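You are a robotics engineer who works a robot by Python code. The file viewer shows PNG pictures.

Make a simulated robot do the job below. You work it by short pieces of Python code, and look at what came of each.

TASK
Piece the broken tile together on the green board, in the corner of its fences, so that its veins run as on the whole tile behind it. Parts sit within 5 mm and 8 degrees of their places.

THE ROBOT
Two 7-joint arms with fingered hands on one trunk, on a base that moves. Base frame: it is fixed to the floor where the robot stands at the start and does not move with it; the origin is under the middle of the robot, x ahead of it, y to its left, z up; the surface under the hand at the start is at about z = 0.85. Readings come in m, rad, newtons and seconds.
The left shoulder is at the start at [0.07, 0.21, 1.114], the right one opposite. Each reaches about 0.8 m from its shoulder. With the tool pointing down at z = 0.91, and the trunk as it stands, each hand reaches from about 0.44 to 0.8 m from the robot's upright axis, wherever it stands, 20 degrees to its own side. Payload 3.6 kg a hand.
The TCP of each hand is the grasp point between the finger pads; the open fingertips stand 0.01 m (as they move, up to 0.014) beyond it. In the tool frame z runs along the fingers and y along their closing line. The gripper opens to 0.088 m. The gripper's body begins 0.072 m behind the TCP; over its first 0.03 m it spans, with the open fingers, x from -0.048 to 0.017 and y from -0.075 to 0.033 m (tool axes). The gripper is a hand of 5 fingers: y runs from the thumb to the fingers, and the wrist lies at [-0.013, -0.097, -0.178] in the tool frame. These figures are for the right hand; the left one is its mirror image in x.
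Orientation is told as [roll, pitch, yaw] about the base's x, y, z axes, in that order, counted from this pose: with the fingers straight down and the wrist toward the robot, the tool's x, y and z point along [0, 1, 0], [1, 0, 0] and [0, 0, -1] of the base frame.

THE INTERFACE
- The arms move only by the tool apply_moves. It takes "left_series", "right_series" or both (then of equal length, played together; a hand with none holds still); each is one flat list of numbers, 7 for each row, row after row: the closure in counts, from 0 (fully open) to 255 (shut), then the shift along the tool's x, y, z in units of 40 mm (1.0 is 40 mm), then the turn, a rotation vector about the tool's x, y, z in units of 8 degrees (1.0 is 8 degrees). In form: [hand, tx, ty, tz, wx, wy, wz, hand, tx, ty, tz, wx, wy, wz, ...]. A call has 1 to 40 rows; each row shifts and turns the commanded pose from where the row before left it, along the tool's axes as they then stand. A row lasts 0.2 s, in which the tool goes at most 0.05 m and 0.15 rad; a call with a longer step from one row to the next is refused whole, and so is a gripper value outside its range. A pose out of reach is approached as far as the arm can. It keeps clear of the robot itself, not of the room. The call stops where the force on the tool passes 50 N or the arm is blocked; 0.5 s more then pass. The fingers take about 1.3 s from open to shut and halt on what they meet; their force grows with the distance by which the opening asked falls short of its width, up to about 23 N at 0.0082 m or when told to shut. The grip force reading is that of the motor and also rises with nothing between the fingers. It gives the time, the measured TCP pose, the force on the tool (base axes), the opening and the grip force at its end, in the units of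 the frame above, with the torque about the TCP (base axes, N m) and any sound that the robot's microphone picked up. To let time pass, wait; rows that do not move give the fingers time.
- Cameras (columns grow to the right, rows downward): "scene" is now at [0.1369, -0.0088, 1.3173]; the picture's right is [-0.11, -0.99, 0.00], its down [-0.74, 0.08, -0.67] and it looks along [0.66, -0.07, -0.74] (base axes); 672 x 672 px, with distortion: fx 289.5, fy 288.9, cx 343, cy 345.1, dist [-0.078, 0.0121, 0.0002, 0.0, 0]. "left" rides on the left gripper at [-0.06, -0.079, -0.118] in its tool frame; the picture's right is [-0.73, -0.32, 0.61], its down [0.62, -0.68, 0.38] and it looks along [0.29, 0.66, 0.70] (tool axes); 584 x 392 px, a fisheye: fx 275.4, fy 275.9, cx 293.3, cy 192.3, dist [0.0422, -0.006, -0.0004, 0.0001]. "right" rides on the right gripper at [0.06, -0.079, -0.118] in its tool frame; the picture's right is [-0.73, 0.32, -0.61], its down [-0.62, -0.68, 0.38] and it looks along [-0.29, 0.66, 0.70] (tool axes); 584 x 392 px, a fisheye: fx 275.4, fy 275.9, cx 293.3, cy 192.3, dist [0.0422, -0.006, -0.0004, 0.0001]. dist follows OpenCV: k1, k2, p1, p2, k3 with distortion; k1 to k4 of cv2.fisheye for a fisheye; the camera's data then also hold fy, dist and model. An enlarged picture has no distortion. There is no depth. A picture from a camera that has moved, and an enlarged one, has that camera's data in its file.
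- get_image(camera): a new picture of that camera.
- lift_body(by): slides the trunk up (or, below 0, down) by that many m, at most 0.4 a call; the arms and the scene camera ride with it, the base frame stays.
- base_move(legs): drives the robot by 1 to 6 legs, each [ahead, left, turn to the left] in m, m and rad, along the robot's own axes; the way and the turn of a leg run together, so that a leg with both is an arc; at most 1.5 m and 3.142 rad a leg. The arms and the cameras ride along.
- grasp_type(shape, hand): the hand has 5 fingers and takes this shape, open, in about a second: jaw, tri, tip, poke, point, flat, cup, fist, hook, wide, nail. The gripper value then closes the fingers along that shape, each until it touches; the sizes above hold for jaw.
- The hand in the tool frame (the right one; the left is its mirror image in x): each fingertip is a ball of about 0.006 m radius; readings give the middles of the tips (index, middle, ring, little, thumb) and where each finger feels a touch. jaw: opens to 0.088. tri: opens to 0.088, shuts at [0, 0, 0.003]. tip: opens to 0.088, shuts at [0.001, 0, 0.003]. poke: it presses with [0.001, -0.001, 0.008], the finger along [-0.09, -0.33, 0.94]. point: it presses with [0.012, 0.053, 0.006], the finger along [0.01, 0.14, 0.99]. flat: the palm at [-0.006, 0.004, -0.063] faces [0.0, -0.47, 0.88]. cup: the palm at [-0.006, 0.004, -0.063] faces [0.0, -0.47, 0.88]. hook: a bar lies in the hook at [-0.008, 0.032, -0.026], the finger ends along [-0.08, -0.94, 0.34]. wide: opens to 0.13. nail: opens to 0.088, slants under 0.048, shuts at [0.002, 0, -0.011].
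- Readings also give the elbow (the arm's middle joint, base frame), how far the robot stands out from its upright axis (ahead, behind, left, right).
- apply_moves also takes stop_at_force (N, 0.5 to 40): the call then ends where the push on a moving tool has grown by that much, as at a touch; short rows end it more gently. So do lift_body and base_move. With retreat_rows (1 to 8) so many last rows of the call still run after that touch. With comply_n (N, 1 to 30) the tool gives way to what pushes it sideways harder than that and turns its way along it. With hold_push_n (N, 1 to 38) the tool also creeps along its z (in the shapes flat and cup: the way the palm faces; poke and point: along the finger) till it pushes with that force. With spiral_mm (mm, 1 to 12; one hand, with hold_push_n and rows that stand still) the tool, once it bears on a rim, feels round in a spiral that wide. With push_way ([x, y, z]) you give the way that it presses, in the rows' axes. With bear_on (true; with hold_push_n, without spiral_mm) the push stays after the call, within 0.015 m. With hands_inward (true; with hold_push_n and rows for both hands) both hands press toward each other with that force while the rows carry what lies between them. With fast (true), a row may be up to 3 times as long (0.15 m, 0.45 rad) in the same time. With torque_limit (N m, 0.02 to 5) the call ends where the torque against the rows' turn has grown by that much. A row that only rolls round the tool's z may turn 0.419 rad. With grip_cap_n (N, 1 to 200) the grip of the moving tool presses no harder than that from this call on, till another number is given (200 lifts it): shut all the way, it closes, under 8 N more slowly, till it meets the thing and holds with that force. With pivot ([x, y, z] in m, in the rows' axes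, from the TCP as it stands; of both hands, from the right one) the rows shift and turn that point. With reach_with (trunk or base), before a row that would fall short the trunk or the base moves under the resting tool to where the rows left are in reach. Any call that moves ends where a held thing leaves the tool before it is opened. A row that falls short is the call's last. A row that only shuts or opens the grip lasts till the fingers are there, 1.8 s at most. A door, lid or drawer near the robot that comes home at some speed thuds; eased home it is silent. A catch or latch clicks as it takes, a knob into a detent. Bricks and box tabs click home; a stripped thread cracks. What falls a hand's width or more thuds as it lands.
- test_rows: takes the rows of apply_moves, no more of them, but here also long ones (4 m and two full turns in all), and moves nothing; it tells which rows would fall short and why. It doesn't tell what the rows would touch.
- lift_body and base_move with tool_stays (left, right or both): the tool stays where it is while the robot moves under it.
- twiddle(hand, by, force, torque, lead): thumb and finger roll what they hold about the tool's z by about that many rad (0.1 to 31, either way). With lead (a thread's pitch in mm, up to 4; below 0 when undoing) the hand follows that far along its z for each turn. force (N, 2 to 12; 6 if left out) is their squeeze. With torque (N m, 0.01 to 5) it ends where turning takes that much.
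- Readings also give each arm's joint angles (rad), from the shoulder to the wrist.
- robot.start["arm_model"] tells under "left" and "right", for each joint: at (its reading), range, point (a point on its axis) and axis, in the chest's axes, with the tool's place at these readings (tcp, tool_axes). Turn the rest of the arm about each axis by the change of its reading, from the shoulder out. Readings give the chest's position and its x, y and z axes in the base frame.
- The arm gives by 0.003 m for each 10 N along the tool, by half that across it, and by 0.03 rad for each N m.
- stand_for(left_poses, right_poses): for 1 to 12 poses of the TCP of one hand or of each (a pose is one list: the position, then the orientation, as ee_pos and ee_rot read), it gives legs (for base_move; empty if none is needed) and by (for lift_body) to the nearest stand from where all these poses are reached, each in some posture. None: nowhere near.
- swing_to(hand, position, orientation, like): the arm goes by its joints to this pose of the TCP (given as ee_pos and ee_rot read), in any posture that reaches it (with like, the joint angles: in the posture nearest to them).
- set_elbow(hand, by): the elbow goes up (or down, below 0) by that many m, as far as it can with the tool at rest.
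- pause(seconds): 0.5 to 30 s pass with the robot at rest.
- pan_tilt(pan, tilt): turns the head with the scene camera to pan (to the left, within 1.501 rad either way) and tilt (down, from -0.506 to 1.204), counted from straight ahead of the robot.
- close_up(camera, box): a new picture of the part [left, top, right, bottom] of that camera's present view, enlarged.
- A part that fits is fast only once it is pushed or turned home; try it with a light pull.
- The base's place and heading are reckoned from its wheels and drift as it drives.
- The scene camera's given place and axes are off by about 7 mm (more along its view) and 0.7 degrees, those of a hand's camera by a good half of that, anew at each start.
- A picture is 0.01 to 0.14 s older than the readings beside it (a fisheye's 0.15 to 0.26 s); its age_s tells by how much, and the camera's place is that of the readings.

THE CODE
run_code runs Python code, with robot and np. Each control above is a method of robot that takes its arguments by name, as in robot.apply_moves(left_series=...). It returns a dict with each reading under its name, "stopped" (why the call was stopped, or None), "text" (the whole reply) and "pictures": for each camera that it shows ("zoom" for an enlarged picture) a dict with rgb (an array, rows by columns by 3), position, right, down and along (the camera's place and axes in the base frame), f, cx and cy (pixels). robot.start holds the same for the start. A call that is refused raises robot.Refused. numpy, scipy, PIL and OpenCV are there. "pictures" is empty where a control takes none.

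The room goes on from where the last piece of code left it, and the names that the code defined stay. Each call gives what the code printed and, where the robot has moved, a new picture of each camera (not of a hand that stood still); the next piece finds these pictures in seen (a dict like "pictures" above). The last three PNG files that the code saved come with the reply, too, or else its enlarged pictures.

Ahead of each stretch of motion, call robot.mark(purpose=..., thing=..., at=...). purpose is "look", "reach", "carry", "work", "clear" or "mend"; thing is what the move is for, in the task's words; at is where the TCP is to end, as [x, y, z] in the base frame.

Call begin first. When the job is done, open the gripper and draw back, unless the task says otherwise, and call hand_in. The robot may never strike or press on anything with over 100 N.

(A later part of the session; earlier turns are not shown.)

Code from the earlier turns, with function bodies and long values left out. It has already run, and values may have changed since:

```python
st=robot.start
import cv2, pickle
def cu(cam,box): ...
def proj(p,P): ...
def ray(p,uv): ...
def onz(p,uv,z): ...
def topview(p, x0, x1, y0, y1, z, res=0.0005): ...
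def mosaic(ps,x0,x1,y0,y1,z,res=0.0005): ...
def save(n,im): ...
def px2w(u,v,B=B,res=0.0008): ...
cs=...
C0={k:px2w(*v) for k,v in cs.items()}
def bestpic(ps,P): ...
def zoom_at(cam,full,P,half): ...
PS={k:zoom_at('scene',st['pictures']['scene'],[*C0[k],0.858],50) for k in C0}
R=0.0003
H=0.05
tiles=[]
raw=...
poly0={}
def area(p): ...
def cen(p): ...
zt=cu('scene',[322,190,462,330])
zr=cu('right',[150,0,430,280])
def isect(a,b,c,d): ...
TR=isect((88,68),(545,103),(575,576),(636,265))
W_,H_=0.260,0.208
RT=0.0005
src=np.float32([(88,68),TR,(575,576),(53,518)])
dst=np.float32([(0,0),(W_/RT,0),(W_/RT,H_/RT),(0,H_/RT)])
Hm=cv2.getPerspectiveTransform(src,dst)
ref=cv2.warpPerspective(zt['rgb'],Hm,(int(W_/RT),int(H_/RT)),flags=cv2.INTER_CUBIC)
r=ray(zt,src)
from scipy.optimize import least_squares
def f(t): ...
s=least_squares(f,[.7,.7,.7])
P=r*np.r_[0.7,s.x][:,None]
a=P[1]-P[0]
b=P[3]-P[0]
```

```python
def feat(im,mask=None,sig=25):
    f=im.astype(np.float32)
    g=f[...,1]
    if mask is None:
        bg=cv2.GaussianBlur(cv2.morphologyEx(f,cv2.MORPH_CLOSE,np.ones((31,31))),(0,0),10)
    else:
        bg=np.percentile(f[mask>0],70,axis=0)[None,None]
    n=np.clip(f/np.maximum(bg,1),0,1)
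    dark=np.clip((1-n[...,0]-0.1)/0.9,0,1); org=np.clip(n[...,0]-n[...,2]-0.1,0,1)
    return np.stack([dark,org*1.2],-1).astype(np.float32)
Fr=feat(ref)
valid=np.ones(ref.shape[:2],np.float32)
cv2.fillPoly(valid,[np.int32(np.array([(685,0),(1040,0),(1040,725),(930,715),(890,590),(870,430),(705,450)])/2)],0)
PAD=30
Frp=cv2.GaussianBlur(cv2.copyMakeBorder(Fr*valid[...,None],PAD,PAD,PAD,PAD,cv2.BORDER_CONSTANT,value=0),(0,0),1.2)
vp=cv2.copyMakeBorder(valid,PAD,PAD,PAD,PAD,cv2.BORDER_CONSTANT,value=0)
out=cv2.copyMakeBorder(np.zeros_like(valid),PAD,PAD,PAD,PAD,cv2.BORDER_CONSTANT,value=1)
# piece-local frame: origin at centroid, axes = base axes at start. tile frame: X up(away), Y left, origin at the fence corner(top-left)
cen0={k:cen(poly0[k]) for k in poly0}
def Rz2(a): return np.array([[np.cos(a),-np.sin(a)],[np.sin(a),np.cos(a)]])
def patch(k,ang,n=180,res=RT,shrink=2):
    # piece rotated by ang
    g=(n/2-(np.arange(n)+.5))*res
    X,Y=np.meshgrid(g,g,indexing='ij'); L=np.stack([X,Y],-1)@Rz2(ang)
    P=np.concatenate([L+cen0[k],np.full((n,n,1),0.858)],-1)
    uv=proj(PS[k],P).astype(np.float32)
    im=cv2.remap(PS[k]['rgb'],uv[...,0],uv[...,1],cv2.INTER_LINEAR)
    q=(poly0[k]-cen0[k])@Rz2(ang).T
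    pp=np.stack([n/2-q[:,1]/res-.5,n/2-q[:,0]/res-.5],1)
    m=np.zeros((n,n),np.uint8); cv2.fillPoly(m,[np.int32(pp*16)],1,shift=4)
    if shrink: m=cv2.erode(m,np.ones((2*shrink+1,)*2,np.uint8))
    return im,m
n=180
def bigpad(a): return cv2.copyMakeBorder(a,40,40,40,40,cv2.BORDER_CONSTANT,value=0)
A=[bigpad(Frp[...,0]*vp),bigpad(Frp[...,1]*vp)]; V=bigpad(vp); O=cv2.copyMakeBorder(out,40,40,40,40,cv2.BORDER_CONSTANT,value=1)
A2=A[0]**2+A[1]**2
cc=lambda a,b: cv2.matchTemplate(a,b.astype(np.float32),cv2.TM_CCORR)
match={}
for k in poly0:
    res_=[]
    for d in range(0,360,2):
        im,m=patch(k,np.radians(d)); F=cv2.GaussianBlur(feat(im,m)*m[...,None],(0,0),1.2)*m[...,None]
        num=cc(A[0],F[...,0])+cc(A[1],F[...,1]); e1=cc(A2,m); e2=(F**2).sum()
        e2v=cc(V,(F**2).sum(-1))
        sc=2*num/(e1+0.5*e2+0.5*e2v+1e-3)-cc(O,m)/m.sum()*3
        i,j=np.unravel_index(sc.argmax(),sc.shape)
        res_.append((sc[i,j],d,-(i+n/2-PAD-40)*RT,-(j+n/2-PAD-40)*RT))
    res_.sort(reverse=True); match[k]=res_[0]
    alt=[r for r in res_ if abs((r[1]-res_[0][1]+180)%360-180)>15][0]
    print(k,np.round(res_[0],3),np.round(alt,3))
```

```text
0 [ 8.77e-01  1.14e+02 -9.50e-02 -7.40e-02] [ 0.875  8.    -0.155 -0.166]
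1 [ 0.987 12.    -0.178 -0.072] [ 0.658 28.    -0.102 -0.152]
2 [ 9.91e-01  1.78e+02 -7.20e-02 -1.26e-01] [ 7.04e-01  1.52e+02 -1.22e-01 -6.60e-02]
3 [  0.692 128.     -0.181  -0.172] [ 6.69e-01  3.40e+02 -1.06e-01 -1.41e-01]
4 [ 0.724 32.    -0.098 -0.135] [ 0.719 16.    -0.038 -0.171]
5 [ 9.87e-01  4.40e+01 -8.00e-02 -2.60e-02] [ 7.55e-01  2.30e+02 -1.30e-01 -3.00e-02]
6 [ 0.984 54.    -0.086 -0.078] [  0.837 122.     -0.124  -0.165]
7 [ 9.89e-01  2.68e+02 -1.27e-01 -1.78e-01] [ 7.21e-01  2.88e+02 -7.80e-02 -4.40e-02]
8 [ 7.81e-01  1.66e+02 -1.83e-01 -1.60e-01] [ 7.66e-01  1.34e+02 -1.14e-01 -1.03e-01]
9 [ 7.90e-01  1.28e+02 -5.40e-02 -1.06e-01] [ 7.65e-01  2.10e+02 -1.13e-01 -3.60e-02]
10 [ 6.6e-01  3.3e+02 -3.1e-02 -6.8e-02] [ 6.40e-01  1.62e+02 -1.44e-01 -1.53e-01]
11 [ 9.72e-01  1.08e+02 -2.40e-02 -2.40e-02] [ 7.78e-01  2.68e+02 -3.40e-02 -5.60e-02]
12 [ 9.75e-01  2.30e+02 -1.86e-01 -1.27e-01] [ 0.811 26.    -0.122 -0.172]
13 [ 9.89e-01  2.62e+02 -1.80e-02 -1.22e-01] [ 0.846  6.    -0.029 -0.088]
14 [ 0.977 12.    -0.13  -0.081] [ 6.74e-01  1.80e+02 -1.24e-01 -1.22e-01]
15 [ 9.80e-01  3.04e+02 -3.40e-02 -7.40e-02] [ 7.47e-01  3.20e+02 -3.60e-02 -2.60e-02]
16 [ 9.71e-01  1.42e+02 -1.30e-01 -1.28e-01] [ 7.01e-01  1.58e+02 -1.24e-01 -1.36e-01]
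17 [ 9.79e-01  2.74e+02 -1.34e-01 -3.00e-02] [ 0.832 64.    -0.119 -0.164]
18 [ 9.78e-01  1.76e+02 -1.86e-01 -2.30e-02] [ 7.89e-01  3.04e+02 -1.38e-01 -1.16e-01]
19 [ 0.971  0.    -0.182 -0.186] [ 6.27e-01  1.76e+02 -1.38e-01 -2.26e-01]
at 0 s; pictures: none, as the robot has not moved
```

```python
good=[1,2,5,6,7,11,12,13,14,15,16,17,18,19]
place={k:np.array([match[k][2],match[k][3],np.radians(match[k][1])]) for k in good}
loc={k:poly0[k]-cen0[k] for k in poly0}
def tp(k,pl=None):
    pl=place[k] if pl is None else pl
    return loc[k]@Rz2(pl[2]).T+pl[:2]
def draw_assembly(place,res=0.00025,name='asm.png'):
    h,w=int((H_+.02)/res),int((W_+.02)/res)
    X,Y=np.meshgrid(0.01-(np.arange(h)+.5)*res,0.01-(np.arange(w)+.5)*res,indexing='ij')
    o=np.zeros((h,w,3),np.uint8); o[:]=(20,70,40)
    for k,pl in place.items():
        L=(np.stack([X,Y],-1)-pl[:2])@Rz2(pl[2])
        P=np.concatenate([L+cen0[k],np.full((h,w,1),0.858)],-1)
        uv=proj(PS[k],P).astype(np.float32)
        im=cv2.remap(PS[k]['rgb'],uv[...,0],uv[...,1],cv2.INTER_LINEAR)
        q=tp(k,pl); pp=np.stack([(0.01-q[:,1])/res-.5,(0.01-q[:,0])/res-.5],1)
        m=np.zeros((h,w),np.uint8); cv2.fillPoly(m,[np.int32(pp*16)],1,shift=4)
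        o[m>0]=im[m>0]
        cv2.polylines(o,[np.int32(pp*16)],True,(0,0,255),1,cv2.LINE_AA,shift=4)
        cv2.putText(o,str(k),tuple(int(x) for x in pp.mean(0)),0,0.9,(255,0,0),2)
    cv2.rectangle(o,(int(.01/res),)*2,(int((W_+.01)/res),int((H_+.01)/res)),(255,255,0),1)
    save(name,o); return o
# free space mask
def pmask(q,res=RT,pad=70):
    h,w=int(H_/res)+2*pad,int(W_/res)+2*pad
    m=np.zeros((h,w),np.uint8); pp=np.stack([-q[:,1]/res-.5+pad,-q[:,0]/res-.5+pad],1)
    cv2.fillPoly(m,[np.int32(pp*16)],1,shift=4); return m
for k in [4,9,3,0,10,8]:
    occ=O.copy()
    for j in place: occ=np.maximum(occ,pmask(tp(j)).astype(np.float32))
    res_=[]
    for d in range(0,360,2):
        im,m=patch(k,np.radians(d)); F=cv2.GaussianBlur(feat(im,m)*m[...,None],(0,0),1.2)*m[...,None]
        ring=cv2.dilate(m,np.ones((11,11),np.uint8))-m
        num=cc(A[0],F[...,0])+cc(A[1],F[...,1]); e1=cc(A2,m); e2v=cc(V,(F**2).sum(-1))
        sc=(2*num-e1-e2v)/200+num/400-cc(occ,m)/100+cc(occ,ring)/ring.sum()*3
        i,j=np.unravel_index(sc.argmax(),sc.shape)
        res_.append((sc[i,j],d,-(i+n/2-PAD-40)*RT,-(j+n/2-PAD-40)*RT))
    res_.sort(reverse=True)
    alt=[r for r in res_ if abs((r[1]-res_[0][1]+180)%360-180)>15][0]
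    print(k,np.round(res_[0],3).tolist(),np.round(alt,3).tolist())
    place[k]=np.array([res_[0][2],res_[0][3],np.radians(res_[0][1])])
_=draw_assembly(place)
```

```text
4 [1.647, 22.0, -0.03, -0.175] [0.754, 92.0, -0.035, -0.234]
9 [1.742, 186.0, -0.078, -0.188] [0.88, 290.0, -0.064, -0.238]
3 [1.266, 344.0, -0.13, -0.236] [1.201, 178.0, -0.03, -0.235]
0 [1.904, 328.0, -0.187, -0.238] [1.488, 148.0, -0.08, -0.236]
10 [1.465, 296.0, -0.072, -0.237] [1.448, 112.0, -0.072, -0.237]
8 [-6.262, 158.0, -0.023, -0.234] [-7.21, 346.0, -0.021, -0.233]
at 0 s; pictures: asm.png
```

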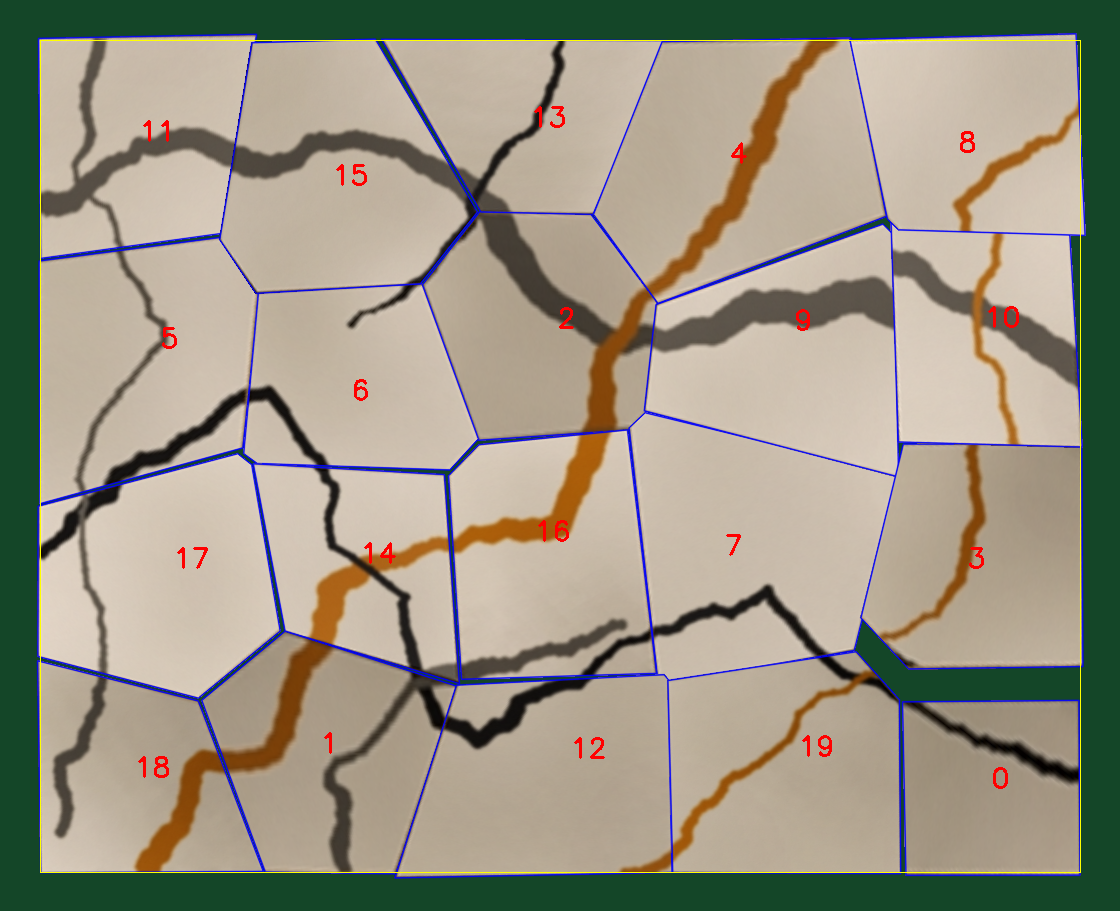

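```python
from scipy.ndimage import map_coordinates, gaussian_filter1d
from scipy.spatial.transform import Rotation as Rot
place[10]=np.array([-0.079,-0.237,np.radians(112)]); place[3]=np.array([-0.138,-0.236,np.radians(344)])
def samp(p,P,ch=None):
    uv=proj(p,P); h,w=p['rgb'].shape[:2]
    ok=(uv[...,0]>1)&(uv[...,0]<w-2)&(uv[...,1]>1)&(uv[...,1]<h-2)
    sh=uv.shape[:-1]; u=uv.reshape(-1,sh[-1],2).astype(np.float32)
    v=cv2.remap(p['rgb'].astype(np.float32),u[...,0],u[...,1],cv2.INTER_LINEAR).reshape(*sh,3)
    return (v if ch is None else v[...,ch]),ok
def white_level(p,q,z):
    c=cen(q); pts=np.array([c+(a-c)*s for a in np.vstack([q,(q+np.roll(q,1,0))/2]) for s in (0.2,0.4,0.6,0.8)])
    v,ok=samp(p,np.c_[pts,np.full(len(pts),z)][None],2)
    return np.percentile(v[ok],70) if ok.any() else 0
def edge_pts(p,a,b,z,wl,rng=0.002,step=0.0008,margin=0.0015):
    # polygon is CCW in (x,y): outward normal = (dy,-dx)
    L=np.linalg.norm(b-a); t=(b-a)/L; nn=np.array([t[1],-t[0]])
    s=np.arange(margin,L-margin,step); ds=0.0001; o=np.arange(-rng-0.001,rng+0.001+1e-9,ds)
    if len(s)<2: return np.zeros((0,2))
    Q=a+s[:,None,None]*t+o[None,:,None]*nn
    v,ok=samp(p,np.concatenate([Q,np.full(Q.shape[:2]+(1,),z)],-1))
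    bl=gaussian_filter1d(v[...,2],1.5,axis=1); g=np.gradient(bl,axis=1); res=[]
    for i in range(len(s)):
        if not ok[i].all(): continue
        j=10+np.argmin(g[i,10:-10]); 
        hi=bl[i,max(j-10,0):j-6].mean(); lo=bl[i,j+6:j+10].mean()
        if hi<0.75*wl or lo>0.72*hi or lo<0: continue
        mid=(hi+lo)/2; seg=bl[i,j-7:j+8]; c=np.where((seg[:-1]>=mid)&(seg[1:]<mid))[0]
        if len(c)==0: continue
        c=c[0]; x=j-7+c+(seg[c]-mid)/(seg[c]-seg[c+1])
        res.append(a+s[i]*t+(o[0]+x*ds)*nn)
    return np.array(res).reshape(-1,2)
def fit_line(P,tol=0.00025):
    if len(P)<5: return None
    rs=np.random.RandomState(0); best=None
    for _ in range(60):
        i,j=rs.choice(len(P),2,replace=False); t=P[j]-P[i]; t/=np.linalg.norm(t); nn=np.array([t[1],-t[0]])
        m=np.abs((P-P[i])@nn)<tol
        if best is None or m.sum()>best.sum(): best=m
    Q=P[best]; c=Q.mean(0); t=np.linalg.svd(Q-c)[2][0]
    return c,t,Q
def coarse(p,k,guess,z,rng=0.03):
    # translation search with the start scene crop as template
    res=0.0005; im,m=patch(k,0,n=180,res=res,shrink=0)
    Hh=0.045+rng
    tv,_=topview(p,guess[0]-Hh,guess[0]+Hh,guess[1]-Hh,guess[1]+Hh,z,res)
    m2=cv2.dilate(m,np.ones((9,9),np.uint8))
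    r=cv2.matchTemplate(tv[...,2].astype(np.float32),im[...,2].astype(np.float32),cv2.TM_CCOEFF_NORMED,mask=m2.astype(np.float32))
    r=np.nan_to_num(r,nan=-1,posinf=-1,neginf=-1); i,j=np.unravel_index(r.argmax(),r.shape)
    return guess+np.array([rng-i*res,rng-j*res]),r.max()
def measure_edges(p,q,z,rngs=(0.003,0.0012)):
    wl=white_level(p,q,z); E={}
    for e in range(len(q)):
        a,b=q[e],q[(e+1)%len(q)]
        if np.linalg.norm(b-a)<0.009: continue
        fl=None
        for rg in rngs:
            fl=fit_line(edge_pts(p,a,b,z,wl,rg))
            if fl is None: break
            c,t,Q=fl; a=c+((a-c)@t)*t; b=c+((b-c)@t)*t
        if fl is None: continue
        c,t,Q=fl; s=(Q-c)@t
        if len(Q)<6 or np.ptp(s)<0.005: continue
        ends=np.array([c+s.min()*t,c+s.max()*t])
        E[e]=(np.c_[ends,[z,z]],len(Q))
    return E
def camdir(p,P):  # unit direction in camera axes
    d=P-p['position']; d=np.stack([d@p['right'],d@p['down'],d@p['along']],-1); return d/np.linalg.norm(d,axis=-1,keepdims=True)
obs0=[]; PL0={}; PR0={}
for k in poly0:
    for e,(ends,n_) in measure_edges(PS[k],poly0[k],0.858).items(): obs0.append(('scene',k,e,camdir(PS[k],ends),n_))
for cam,ks,off,store in (('left',range(16),(0.006,0.008),PL0),('right',[0,1,2,3,4,5,6,7,8,9,10],(0.018,0),PR0)):
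    for k in ks:
        g=cen0[k]+off
        p=zoom_at(cam,st['pictures'][cam],[*g,0.858],48); store[k]=p
        c,sc=coarse(p,k,g,0.858,0.015)
        E=measure_edges(p,loc[k]+c,0.858)
        print(cam,k,np.round((c-cen0[k])*1000,1),round(sc,2),{e:v[1] for e,v in E.items()})
        if sc>0.6:
            for e,(ends,n_) in E.items(): obs0.append((cam,k,e,camdir(p,ends),n_))
print(len(obs0))
```

```text
left 0 [ 9.5 10. ] 0.95 {0: 51, 1: 51, 2: 46, 3: 47}
left 1 [10.5  8.5] 0.95 {0: 45, 1: 33, 2: 53, 3: 32, 4: 31}
left 2 [11.  6.] 0.95 {1: 24, 2: 27, 3: 23, 4: 16, 5: 48, 6: 33}
left 3 [11.5  3.5] 0.92 {0: 53, 1: 12, 2: 50, 3: 66, 4: 49}
left 4 [7.5 8.5] 0.94 {0: 27, 1: 73, 2: 54, 3: 46, 4: 55}
left 5 [8.  5.5] 0.94 {0: 51, 1: 41, 2: 17, 3: 52, 4: 73}
left 6 [9.  3.5] 0.91 {1: 52, 2: 10, 3: 48, 4: 43, 5: 41}
left 7 [4.  6.5] 0.9 {1: 72, 3: 51, 4: 54, 5: 78}
left 8 [4. 5.] 0.93 {0: 55, 1: 67, 2: 54, 4: 51}
left 9 [5. 3.] 0.92 {1: 72, 2: 23, 3: 79, 4: 59}
left 10 [7. 1.] 0.91 {0: 58, 1: 49, 2: 59, 3: 48}
left 11 [1.  7.5] 0.94 {0: 52, 1: 60, 2: 58, 3: 52}
left 12 [-2.5  6.5] 0.71 {1: 28, 2: 56, 3: 71, 4: 30}
left 13 [-0.5  5.5] 0.95 {0: 46, 1: 24, 2: 56, 3: 84}
left 14 [2.5 1.5] 0.92 {0: 33, 1: 53, 2: 51, 3: 50}
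left 15 [-1.5  3. ] 0.9 {0: 50, 1: 17, 2: 47, 3: 17, 4: 42, 5: 35}
right 0 [ 33. -14.] 0.0 {}
right 1 [20.5  1.5] 0.43 {1: 16, 2: 52, 3: 33}
right 2 [19.5  0. ] 0.94 {1: 24, 2: 27, 3: 23, 4: 15, 5: 48, 6: 32}
right 3 [19.5 -2.5] 0.91 {0: 53, 1: 15, 2: 50, 3: 66, 4: 49}
right 4 [18.   2.5] 0.77 {1: 66, 2: 54, 3: 46, 4: 34}
right 5 [17.   0.5] 0.92 {0: 51, 1: 41, 2: 17, 3: 53, 4: 73}
right 6 [17.  -1.5] 0.92 {1: 52, 2: 10, 3: 48, 4: 43, 5: 41}
right 7 [14.   2.5] 0.69 {1: 48, 3: 51, 4: 54, 5: 53}
right 8 [13.5  1.5] 0.91 {0: 54, 1: 67, 2: 54, 4: 49}
right 9 [13.5 -0.5] 0.93 {1: 72, 2: 21, 3: 79, 4: 56}
right 10 [14.5 -3. ] 0.94 {0: 59, 1: 50, 2: 59, 3: 48}
206
at 0 s; pictures: 118_zoom.png, 119_zoom.png, 120_zoom.png
```

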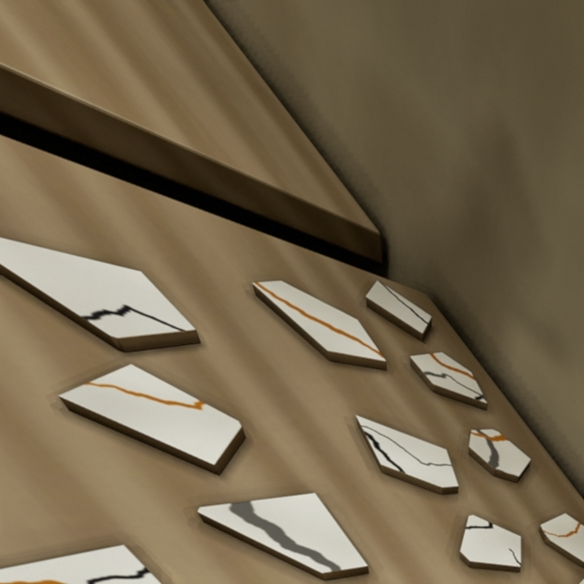

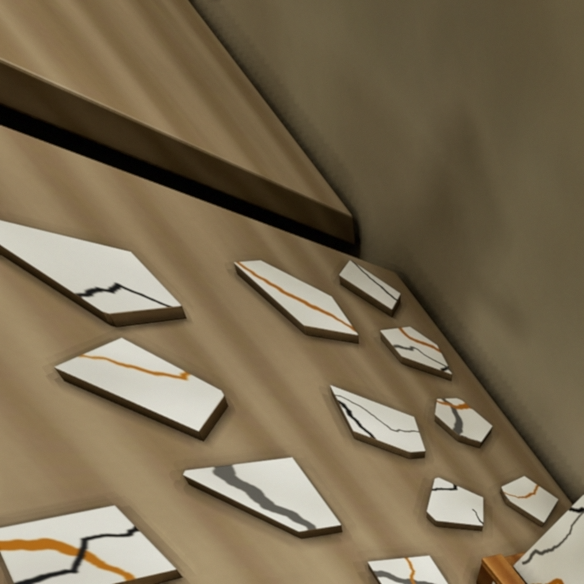

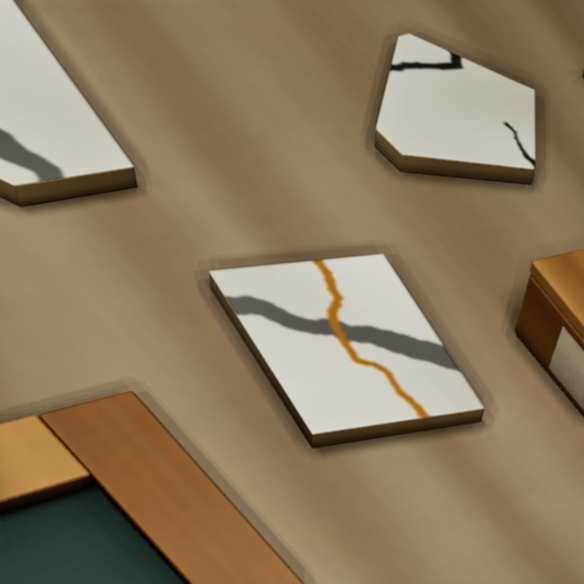

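```python
def axes(p): return np.stack([p['right'],p['down'],p['along']],1)
def orth(M):
    U,_,Vt=np.linalg.svd(M); return U@Vt
def campose(pos,Rm,c):
    Rm=orth(Rm); return pos+Rm@c[:3], Rm@Rot.from_rotvec(c[3:]).as_matrix()
cams=['scene','left','right']
sig={'scene':np.r_[.005,.005,.008,[np.radians(.5)]*3],'left':np.r_[.003,.003,.004,[np.radians(.3)]*3],'right':np.r_[.003,.003,.004,[np.radians(.3)]*3]}
nv={k:len(poly0[k]) for k in poly0}; vo=np.r_[0,np.cumsum([2*nv[k] for k in range(20)])]
def unpack(x):
    cal={c:x[6*i:6*i+6] for i,c in enumerate(cams)}; z=x[18]
    pl={k:x[19+vo[k]:19+vo[k+1]].reshape(-1,2) for k in range(20)}
    return cal,z,pl
def resid(x):
    cal,z,pl=unpack(x); r=[]
    cp={c:campose(st['pictures'][c]['position'],axes(st['pictures'][c]),cal[c]) for c in cams}
    for cam,k,e,d,n_ in obs0:
        o,Rm=cp[cam]; D=d@Rm.T; P=o+D*((z-o[2])/D[:,2])[:,None]
        a,b=pl[k][e],pl[k][(e+1)%nv[k]]; t=(b-a)/np.linalg.norm(b-a)
        r+=list((P[:,:2]-a)@[t[1],-t[0]]/0.0002)
    for c in cams: r+=list(cal[c]/sig[c])
    r.append((z-0.858)/0.01)
    for k in range(20):
        d=pl[k]-poly0[k]; r+=list(((d-d.mean(0))/0.002).ravel())
    return np.array(r)
x0=np.r_[np.zeros(18),0.858,np.concatenate([poly0[k].ravel() for k in range(20)])]
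s=least_squares(resid,x0,loss='soft_l1',x_scale=0.001,max_nfev=30)
cal,zt_,pl1=unpack(s.x); r=resid(s.x)
cov=np.linalg.inv(s.jac.T@s.jac); sd=np.sqrt(np.diag(cov))
print('z',zt_,sd[18],'rms mm',np.sqrt(np.mean(r[:2*len(obs0)]**2))*.2)
for i,c in enumerate(cams): print(c,np.round(cal[c][:3]*1000,1),np.round(np.degrees(cal[c][3:]),2),np.round(sd[6*i:6*i+3]*1000,1))
print(sum(area(p) for p in pl1.values()))
print({k:np.round((cen(pl1[k])-cen0[k])*1000,1).tolist() for k in pl1})
```

```text
z 0.8653334157333821 0.0042828445728715775 rms mm 0.07366607065814039
scene [-2.9 -4.6 -4. ] [ 0.39  0.39 -0.41] [3.4 3.2 4.5]
left [ 5.4 -3.7  2.7] [ 0.53  0.17 -0.04] [3.4 3.9 4. ]
right [-4.   0.2 -7.5] [ 0.02  0.18 -0.32] [3.8 2.6 4.5]
0.05425097922043742
{0: [2.8, -1.4], 1: [4.2, -1.0], 2: [5.4, -0.8], 3: [7.1, -1.2], 4: [2.8, -1.7], 5: [4.3, -0.8], 6: [5.4, -1.2], 7: [1.8, -2.4], 8: [2.8, -1.8], 9: [3.9, -1.3], 10: [5.2, -1.6], 11: [1.0, -3.5], 12: [0.7, -4.4], 13: [1.7, -3.2], 14: [3.6, -1.7], 15: [2.6, -2.2], 16: [8.2, -4.7], 17: [8.0, -6.3], 18: [6.1, -5.2], 19: [4.7, -3.5]}
at 0 s; pictures: none, as the robot has not moved
```

```python
CAL={c:cal[c].copy() for c in cams}
def fix(p,cam,c=None):
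    q=dict(p); o,Rm=campose(p['position'],axes(p),CAL[cam] if c is None else c)
    q['position']=o; q['right'],q['down'],q['along']=Rm.T; return q
b1=cu('scene',[270,370,382,482]); b2=cu('scene',[390,390,502,502]); b3=cu('scene',[270,310,382,422]); b4=cu('scene',[390,310,502,422])
save('b.png',np.vstack([np.hstack([b3['rgb'],b4['rgb']]),np.hstack([b1['rgb'],b2['rgb']])]))
b5=cu('right',[10,110,110,210]); b6=cu('right',[150,292,250,392]); b7=cu('left',[484,50,584,150])
save('b2.png',np.hstack([b5['rgb'],b6['rgb'],b7['rgb']]))
```

```text
at 0 s; pictures: b.png, b2.png
```

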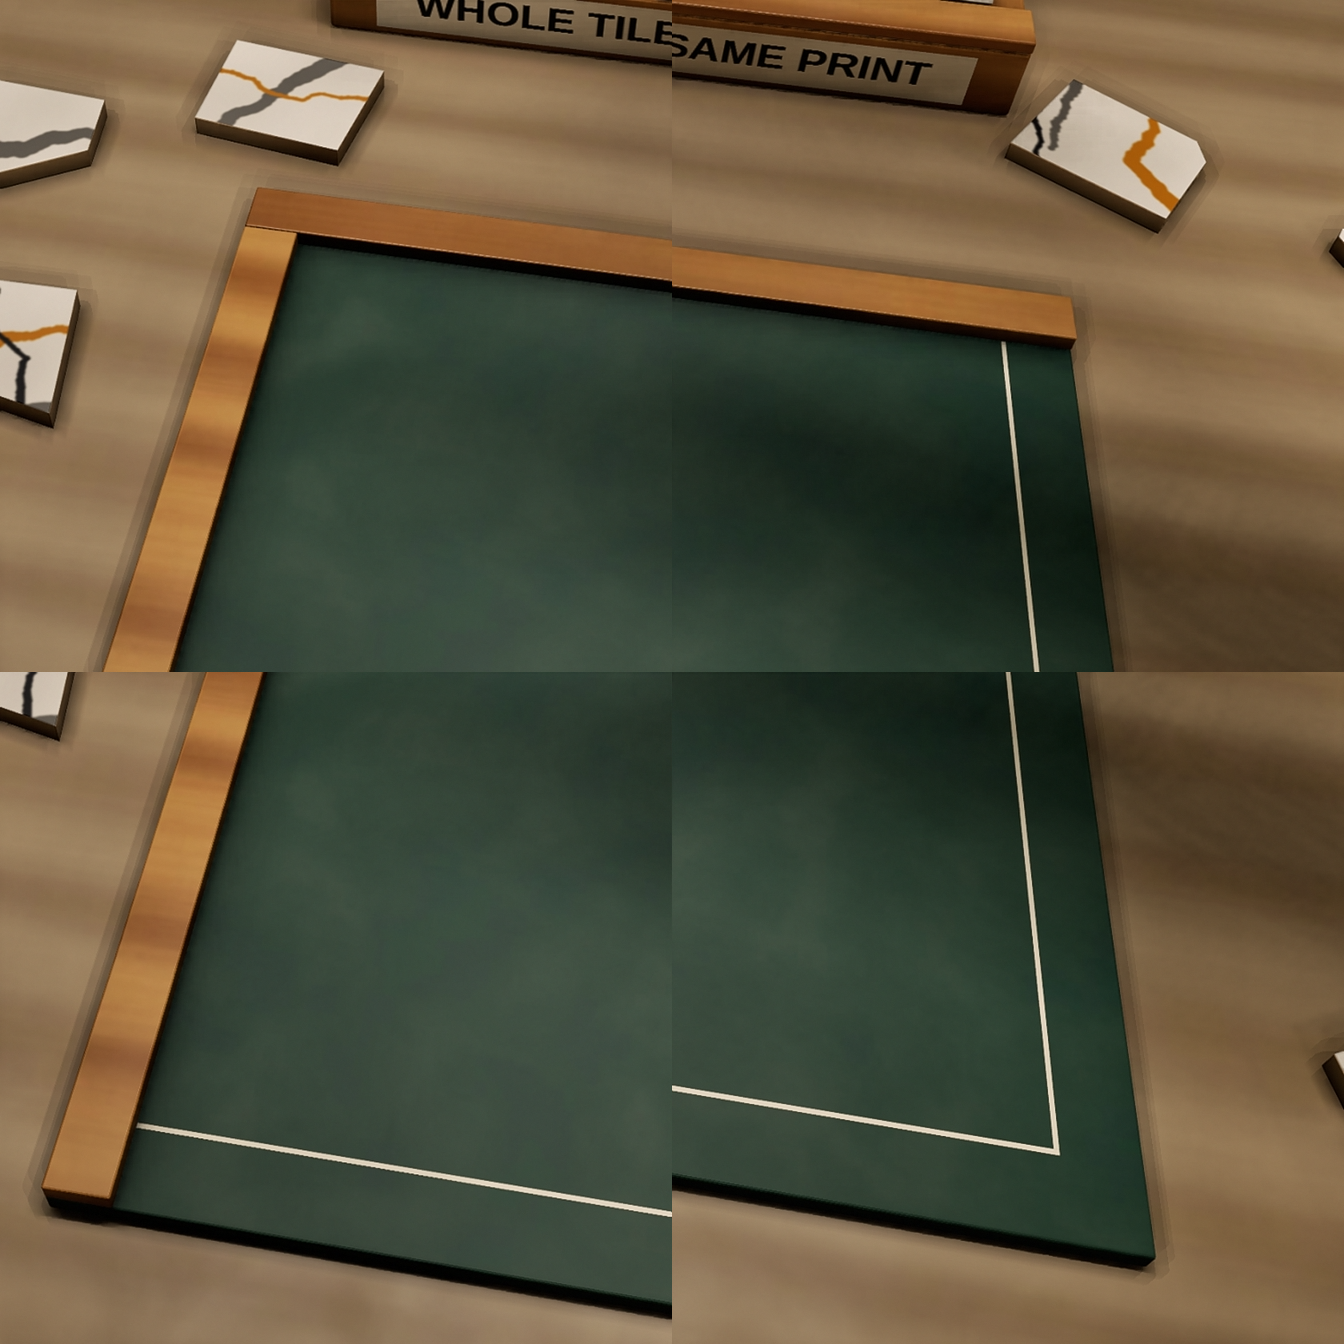

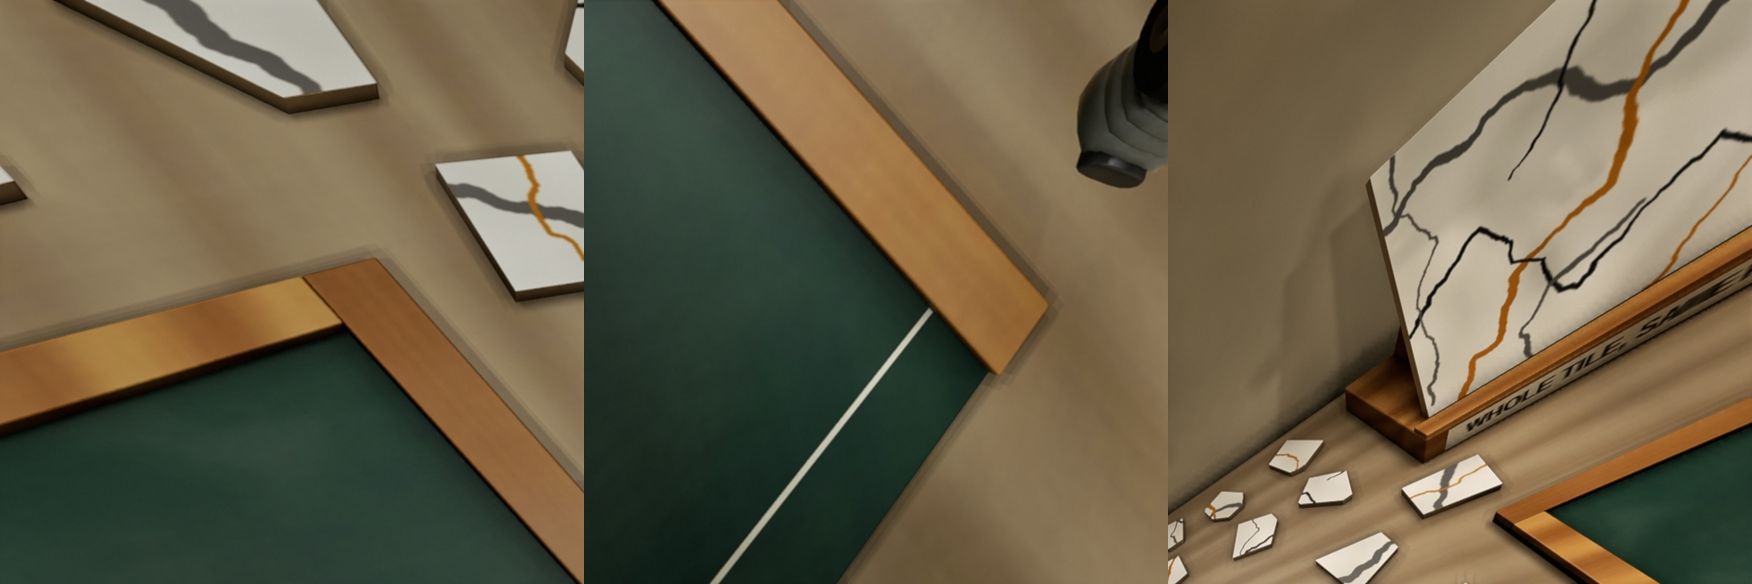

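```python
def tri(*views):
    A_=np.zeros((3,3));b_=np.zeros(3)
    for p,uv in views:
        d=ray(p,uv)[0]; M=np.eye(3)-np.outer(d,d); A_+=M; b_+=M@p['position']
    P=np.linalg.solve(A_,b_)
    return P,[round(float(np.linalg.norm(proj(p,P)-uv)),1) for p,uv in views]
f1,f2,f3,f4=[fix(b,'scene') for b in (b1,b2,b3,b4)]; f5,f6=fix(b5,'right'),fix(b6,'right'); f7=fix(b7,'left')
print('fence outer top',tri((f3,(257,188)),(f5,(376,259))))
print('fence inner top',tri((f3,(297,233)),(f5,(342,322))))
print('fence right far top',tri((f4,(1071-672,297)),(f6,(1048-584,305))))
print('fence right near top',tri((f4,(1076-672,339)),(f6,(1000-584,375))))
def drop(p,uv_top,z,uv_bot):
    P=onz(p,uv_top,z)[0]
    s=least_squares(lambda h:proj(p,P-[0,0,h[0]])-uv_bot,[0.005]); return s.x[0],s.fun,P
print('piece',drop(f3,(338,152),zt_,(339,165)),drop(f4,(1166-672,218),zt_,(1159-672,233)))
print('piece',drop(f5,(516,291),zt_,(519,301)),drop(f5,(287,98),zt_,(292,114)))
zf=0.869
print('fence',drop(f4,(1076-672,339),zf,(1072-672,349)),drop(f3,(297,233),zf,(298,246)))
print('board',drop(f2,(1155-672,1258-672),0.862,(1146-672,1269-672)))
for zb in (0.860,0.862,0.864):
    pts=np.vstack([onz(f4,(1003-672,342),zb),onz(f2,(1056-672,1152-672),zb),onz(f1,(137,1125-672),zb)]); print(zb,np.round(pts,4).tolist())
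print(tri((f4,(1003-672,342)),(f6,(932-584,310))))
```

```text
fence outer top (array([0.56376077, 0.00851184, 0.86987597]), [0.3, 0.3])
fence inner top (array([ 0.54018216, -0.00442365,  0.87085627]), [0.7, 0.8])
fence right far top (array([ 0.48197718, -0.2853164 ,  0.87101555]), [0.5, 0.6])
fence right near top (array([ 0.46454207, -0.28096086,  0.87000082]), [0.5, 0.7])
piece (np.float64(0.006992131962830036), array([-0.38721424,  0.0182267 ]), array([ 0.58347052, -0.02185158,  0.86533342])) (np.float64(0.008216662473013088), array([-0.66526368, -0.34803674]), array([ 0.51941386, -0.33865833,  0.86533342]))
piece (np.float64(0.007572697032021714), array([-3.19196891, -0.06165603]), array([ 0.58483656, -0.02157007,  0.86533342])) (np.float64(0.008199964077306065), array([-0.01599498,  0.00498089]), array([0.59451202, 0.0699455 , 0.86533342]))
fence (np.float64(0.005417460211787931), array([-0.82875684, -0.41762783]), array([ 0.46524473, -0.28137951,  0.869     ])) (np.float64(0.006984420289005132), array([-0.0086991 ,  0.00066331]), array([ 0.54159353, -0.00459141,  0.869     ]))
board (np.float64(0.008141523365357848), array([-1.74604769, -2.11076876]), array([ 0.23920491, -0.21892463,  0.862     ]))
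0.86 [[0.473, -0.2606, 0.86], [0.2682, -0.2039, 0.86], [0.339, 0.052, 0.86]]
0.862 [[0.4716, -0.2595, 0.862], [0.2676, -0.203, 0.862], [0.3382, 0.0517, 0.862]]
0.864 [[0.4701, -0.2584, 0.864], [0.2671, -0.2022, 0.864], [0.3373, 0.0515, 0.864]]
(array([ 0.47029118, -0.2587418 ,  0.86378075]), [0.5, 0.6])
at 0 s; pictures: none, as the robot has not moved
```

```python
# keep old frames for textures
loc0=dict(loc); PSf={k:fix(PS[k],'scene') for k in PS}
ZTOP=zt_; cen1={k:cen(pl1[k]) for k in pl1}; loc={k:pl1[k]-cen1[k] for k in pl1}
pose={k:np.array([*cen1[k],0.]) for k in pl1}   # pose on the table, base frame
def edges(q): return [(q[i],q[(i+1)%len(q)]) for i in range(len(q))]
pairs=[];border=[]
for k in range(20):
    for e,(a,b) in enumerate(edges(tp(k))):
        if np.linalg.norm(b-a)<0.008: continue
        m=(a+b)/2; t=(b-a)/np.linalg.norm(b-a)
        if abs(m[0])<.004 and abs(t[1])>.98: border.append((k,e,'top')); continue
        if abs(m[0]+H_)<.004 and abs(t[1])>.98: border.append((k,e,'bot')); continue
        if abs(m[1])<.004 and abs(t[0])>.98: border.append((k,e,'left')); continue
        if abs(m[1]+W_)<.004 and abs(t[0])>.98: border.append((k,e,'right')); continue
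        for j in range(k+1,20):
            for f,(c,d) in enumerate(edges(tp(j))):
                if np.linalg.norm(a-d)<.005 and np.linalg.norm(b-c)<.005 and np.linalg.norm(d-c)>.006: pairs.append((k,e,j,f))
print(len(pairs),len(border))
def ra(x):
    pl={k:x[3*k:3*k+3] for k in range(20)}; g,W,Hh=x[60:]; Q={k:tp(k,pl[k]) for k in pl}; r=[]
    for k,e,j,f in pairs:
        a,b=Q[k][e],Q[k][(e+1)%nv[k]]; c,d=Q[j][f],Q[j][(f+1)%nv[j]]
        t=(b-a)/np.linalg.norm(b-a); nn=np.array([t[1],-t[0]])
        r+=[((d-a)@nn-g)/.0002,((c-b)@nn-g)/.0002,(d-a)@t/.001,(c-b)@t/.001]
    for k,e,s_ in border:
        for v in (Q[k][e],Q[k][(e+1)%nv[k]]):
            r.append({'top':v[0]+g/2,'left':v[1]+g/2,'bot':v[0]+Hh-g/2,'right':v[1]+W-g/2}[s_]/.0002)
    return np.array(r)
s=least_squares(ra,np.r_[np.concatenate([place[k] for k in range(20)]),.0003,W_,H_],loss='soft_l1',x_scale=.001)
print(s.x[60:],np.sqrt(np.mean(ra(s.x)**2)),np.abs(ra(s.x)).max())
place={k:s.x[3*k:3*k+3].copy() for k in range(20)}
W_,H_=s.x[61:]
def texture(k,L):
    P=np.concatenate([L+cen1[k],np.full(L.shape[:-1]+(1,),ZTOP)],-1)
    uv=proj(PSf[k],P).astype(np.float32)
    return cv2.remap(PSf[k]['rgb'],uv[...,0],uv[...,1],cv2.INTER_LINEAR)
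def draw_assembly(place,res=0.00025,name='asm.png'):
    h,w=int((H_+.02)/res),int((W_+.02)/res)
    X,Y=np.meshgrid(0.01-(np.arange(h)+.5)*res,0.01-(np.arange(w)+.5)*res,indexing='ij')
    o=np.zeros((h,w,3),np.uint8); o[:]=(20,70,40)
    for k,pl in place.items():
        im=texture(k,(np.stack([X,Y],-1)-pl[:2])@Rz2(pl[2]))
        q=tp(k,pl); pp=np.stack([(0.01-q[:,1])/res-.5,(0.01-q[:,0])/res-.5],1)
        m=np.zeros((h,w),np.uint8); cv2.fillPoly(m,[np.int32(pp*16)],1,shift=4)
        o[m>0]=im[m>0]
        cv2.polylines(o,[np.int32(pp*16)],True,(0,0,255),1,cv2.LINE_AA,shift=4)
        cv2.putText(o,str(k),tuple(int(x) for x in pp.mean(0)),0,0.9,(255,0,0),2)
    save(name,o); return o
asm=draw_assembly(place)
BOARD=np.array([0.5402,-0.0044,np.radians(-15.47)])
for k in range(20): print(k,np.round(pose[k][:2],3),np.round(place[k][:2],4),round((np.degrees(place[k][2]+BOARD[2])+180)%360-180,1))
```

```text
37 18
[-0.00029355  0.25892836  0.20733807] 1.3560098645132346 13.534661331378487
0 [0.897 0.306] [-0.1857 -0.2368] -48.1
1 [0.871 0.225] [-0.1774 -0.072 ] -3.0
2 [0.832 0.132] [-0.071  -0.1253] 162.0
3 [0.811 0.02 ] [-0.1366 -0.2337] -32.0
4 [0.795 0.276] [-0.0299 -0.1741] 5.0
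5 [0.74  0.143] [-0.08   -0.0252] 27.6
6 [0.72  0.047] [-0.0852 -0.0778] 37.2
7 [0.664 0.284] [-0.1261 -0.1774] -108.3
8 [0.621 0.196] [-0.0239 -0.2329] 140.1
9 [0.609 0.103] [-0.0776 -0.1869] 170.3
10 [ 0.617 -0.005] [-0.0786 -0.2359] 97.9
11 [0.594 0.351] [-0.0249 -0.0247] 91.3
12 [0.496 0.398] [-0.1842 -0.1265] -146.1
13 [0.501 0.296] [-0.0181 -0.1217] -113.4
14 [0.509 0.097] [-0.1297 -0.0809] -4.1
15 [0.434 0.189] [-0.0329 -0.0746] -72.9
16 [ 0.558 -0.334] [-0.1293 -0.1268] 126.3
17 [ 0.482 -0.429] [-0.1337 -0.0303] -101.4
18 [ 0.351 -0.408] [-0.1845 -0.0236] 160.1
19 [ 0.262 -0.32 ] [-0.1816 -0.1857] -15.3
at 0 s; pictures: asm.png
```

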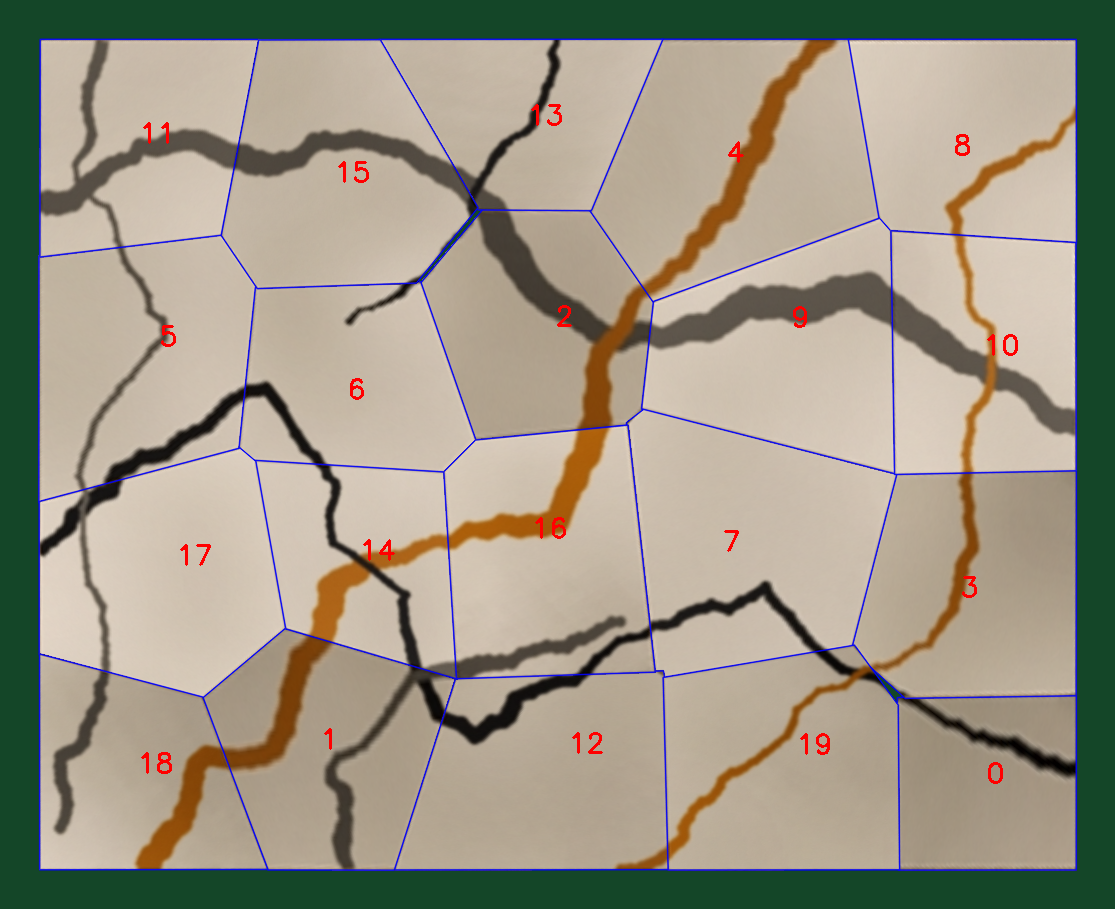

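```python
TLp,e_=tri((fix(zt,'scene'),(88,68)),(fix(zr,'right'),(300,23)),(f7,(1370-1168,180))); print(TLp,e_)
r=ray(fix(zt,'scene'),src); t0=np.linalg.norm(TLp-fix(zt,'scene')['position'])
s=least_squares(lambda t:(lambda P:P[0]+P[2]-P[1]-P[3])(r*np.r_[t0,t][:,None]),[.7,.7,.7]); REFP=fix(zt,'scene')['position']+r*np.r_[t0,s.x][:,None]
print(REFP,np.linalg.norm(REFP[1]-REFP[0]),np.linalg.norm(REFP[3]-REFP[0]))
AM=st['arm_model']; R0=np.array([[0,1,0],[1,0,0],[0,0,-1.]])
def rotv(a,t):
    x,y,z=a; c,s_=np.cos(t),np.sin(t); C=1-c
    return np.array([[c+x*x*C,x*y*C-z*s_,x*z*C+y*s_],[x*y*C+z*s_,c+y*y*C,y*z*C-x*s_],[x*z*C-y*s_,y*z*C+x*s_,c+z*z*C]])
ARM={}
for h in AM:
    m=AM[h]; ax=np.array(m['axis']); ax/=np.linalg.norm(ax,axis=1,keepdims=True)
    ARM[h]=dict(at=np.array(m['at']),lim=np.array(m['range']),pt=np.array(m['point']),ax=ax,tcp=np.array(m['tcp']),R=orth(np.array(m['tool_axes']).T))
def fk(h,q):
    m=ARM[h]; Rm=np.eye(3); t=np.zeros(3); pts=np.zeros((7,3)); axs=np.zeros((7,3))
    for i in range(7):
        pts[i]=Rm@m['pt'][i]+t; axs[i]=Rm@m['ax'][i]
        Ri=rotv(m['ax'][i],q[i]-m['at'][i]); t=t+Rm@(m['pt'][i]-Ri@m['pt'][i]); Rm=Rm@Ri
    return Rm@m['tcp']+t,Rm@m['R'],pts,axs
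def Rz3(a): return rotv((0,0,1.),a)
def logR(M):
    v=np.array([M[2,1]-M[1,2],M[0,2]-M[2,0],M[1,0]-M[0,1]])/2; s_=np.linalg.norm(v); c=(np.trace(M)-1)/2
    if s_<1e-6: return v if c>0 else Rot.from_matrix(M).as_rotvec()
    return v/s_*np.arctan2(s_,c)
def ik(h,p,Rt,q,it=60,mg=0.06):
    m=ARM[h]; lo=m['lim'][:,0]+mg; hi=m['lim'][:,1]-mg; q=np.clip(np.array(q,float),lo,hi); mid=(lo+hi)/2; half=(hi-lo)/2
    for n_ in range(it):
        P,Rm,pts,axs=fk(h,q); e=np.r_[p-P,0.3*logR(Rt@Rm.T)]
        if np.linalg.norm(e)<3e-4 and n_>2: return q,True
        J=np.vstack([np.cross(axs,P-pts).T,0.3*axs.T]); u=(q-mid)/half
        w=np.ones(7)
        for _ in range(3):
            Jw=J*w; Ji=Jw.T@np.linalg.inv(Jw@Jw.T+2e-5*np.eye(6))
            g=-0.08*u**5*w*(n_<it*0.6); dq=w*(Ji@e+g-Ji@(Jw@g))
            bad=((q<=lo+1e-6)&(dq<0))|((q>=hi-1e-6)&(dq>0))
            if not bad.any(): break
            w[bad]=0
        dq*=min(1,0.3/max(np.abs(dq).max(),1e-9)); q=np.clip(q+dq,lo,hi)
    return q,np.linalg.norm(e)<1.5e-3
def yaw_range(h,pc,step=10):
    q,ok=ik(h,pc,Rz3(0)@R0,ARM[h]['at'],100); y0=0
    if not ok:
        for y0 in (-30,30,-60,60,-90,90):
            q,ok=ik(h,pc,Rz3(np.radians(y0))@R0,ARM[h]['at'],100)
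            if ok: break
        if not ok: return None
    o=[]
    for sg in (-1,1):
        qq=q; y=y0
        while abs(y)<260:
            q2,ok=ik(h,pc,Rz3(np.radians(y+sg*step))@R0,qq)
            if not ok: break
            qq=q2; y+=sg*step
        o.append(y)
    return tuple(o)
import time
for dz in (-0.245,-0.12):
  print('tcp z rel chest',dz)
  for x in (0.7,0.6,0.5,0.4,0.3):
    print(x,[yaw_range('left',np.array([x,y,dz])) for y in (0.5,0.35,0.2,0.05,-0.1,-0.25)])
```

```text
[ 0.78178734 -0.07210577  1.07535214] [0.9, 1.4, 1.7]
[[ 0.78190741 -0.07223978  1.0756998 ]
 [ 0.71250933 -0.32350531  1.07555781]
 [ 0.60945752 -0.29555071  0.89619074]
 [ 0.67885561 -0.04428519  0.89633272]] 0.26067312477278476 0.20874309710474898
tcp z rel chest -0.245
0.7 [None, None, None, None, None, None]
0.6 [(0, 60), (-30, 50), None, None, None, None]
0.5 [(-70, 80), (-90, 90), (-90, 30), None, None, None]
0.4 [(-80, 50), (-160, 30), (-150, -20), None, None, None]
0.3 [(-50, 40), (-90, -30), (-200, -90), (-100, -90), None, None]
tcp z rel chest -0.12
0.7 [None, None, None, None, None, None]
0.6 [(-30, 80), (-60, 60), (-70, 20), None, None, None]
0.5 [(-60, 100), (-90, 70), (-110, 40), (-70, -30), None, None]
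0.4 [(-40, 20), (-80, 80), (-140, -30), (-120, -20), None, None]
0.3 [(-70, 130), (-50, -30), (-160, -90), (-140, -90), None, None]
at 0 s; pictures: none, as the robot has not moved
```

```python
def Rof(rpy): return Rot.from_euler('xyz',rpy).as_matrix()@R0
def rows_to(p0,Rm0,poses,grip=0):
    o=[]
    for p,Rm in poses:
        o+=[grip,*((Rm0.T@(p-p0))/0.04),*(logR(Rm0.T@Rm)/np.radians(8))]; p0,Rm0=p,Rm
    return [float(x) for x in o]
last=st
def cur(h): return np.array(last[h+'_ee_pos']),Rof(last[h+'_ee_rot'])
p0,Rm0=cur('left')
t=time.time()
ps=[(np.array([0.55,0.25,0.87]),Rz3(0)@R0)]+[(np.array([0.55,0.25,0.87]),Rz3(np.radians(a))@R0) for a in range(-15,-200,-15)]
r=robot.test_rows(left_series=rows_to(p0,Rm0,ps)); print(r,time.time()-t)
ps=[(np.array([0.55,0.25,0.87]),Rz3(0)@R0)]+[(np.array([0.55,0.25,0.87]),Rz3(np.radians(a))@R0) for a in range(15,200,15)]
r=robot.test_rows(left_series=rows_to(p0,Rm0,ps)); print(r,time.time()-t)
print(robot.stand_for(left_poses=[[0.897,0.306,0.87,0,0,0],[0.3,-0.18,0.87,0,0,-0.8]]))
```

```text
{'stopped': None, 'text': 'left hand would fall short: row 7, 8, 9, 10, 11, 12, 13, 14 (row 7: joint 1, 5 at its end (1 is at the shoulder); short by 0.002 m and 0.105 rad; no clear posture reaches the last pose from here; it does with the base 0.071 m ahead and -0.071 to the left; it does with the tool turned by [-0.07, -0.244, 0.0] rad about the base axes; with reach_with the robot looks for a place from which the rows are in reach)\nleft fingertips at the last pose, as now bent (base frame): [[0.503, 0.269, 0.868], [0.498, 0.256, 0.867], [0.494, 0.242, 0.87], [0.493, 0.229, 0.886], [0.597, 0.239, 0.869]]', 'left hand would fall short': 'row 7, 8, 9, 10, 11, 12, 13, 14 (row 7: joint 1, 5 at its end (1 is at the shoulder); short by 0.002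 m and 0.105 rad; no clear posture reaches the last pose from here; it does with the base 0.071 m ahead and -0.071 to the left; it does with the tool turned by [-0.07, -0.244, 0.0] rad about the base axes; with reach_with the robot looks for a place from which the rows are in reach)', 'left fingertips at the last pose, as now bent (base frame)': [[0.503, 0.269, 0.868], [0.498, 0.256, 0.867], [0.494, 0.242, 0.87], [0.493, 0.229, 0.886], [0.597, 0.239, 0.869]], 'pictures': {}} 0.3880615234375
{'stopped': None, 'text': 'left hand would fall short: row 6, 7, 8, 9, 10, 11, 12, 13, 14 (row 6: joint 1, 2 at its end (1 is at the shoulder); short by 0.001 m and 0.279 rad; no clear posture reaches the last pose from here; it does with the base 0.1 m ahead and 0.0 to the left and the trunk moved by 0.15; it does with the tool turned by [0.07, -0.244, 0.0] rad about the base axes; with reach_with the robot looks for a place from which the rows are in reach)\nleft fingertips at the last pose, as now bent (base frame): [[0.5, 0.244, 0.868], [0.503, 0.23, 0.867], [0.506, 0.216, 0.87], [0.512, 0.204, 0.886], [0.597, 0.264, 0.869]]', 'left hand would fall short': 'row 6, 7, 8, 9, 10, 11, 12, 13, 14 (row 6: joint 1, 2 at its end (1 is at the shoulder); short by 0.001 m and 0.279 rad; no clear posture reaches the last pose from here; it does with the base 0.1 m ahead and 0.0 to the left and the trunk moved by 0.15; it does with the tool turned by [0.07, -0.244, 0.0] rad about the base axes; with reach_with the robot looks for a place from which the rows are in reach)', 'left fingertips at the last pose, as now bent (base frame)': [[0.5, 0.244, 0.868], [0.503, 0.23, 0.867], [0.506, 0.216, 0.87], [0.512, 0.204, 0.886], [0.597, 0.264, 0.869]], 'pictures': {}} 0.8855223655700684
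{'stopped': None, 'text': 'legs: [[0.15, 0.075, 0.0], [0.0, 0.0, -1.047]]\nby: 0.0', 'legs': [[0.15, 0.075, 0.0], [0.0, 0.0, -1.047]], 'by': 0.0, 'pictures': {}}
at 0 s; pictures: scene
```

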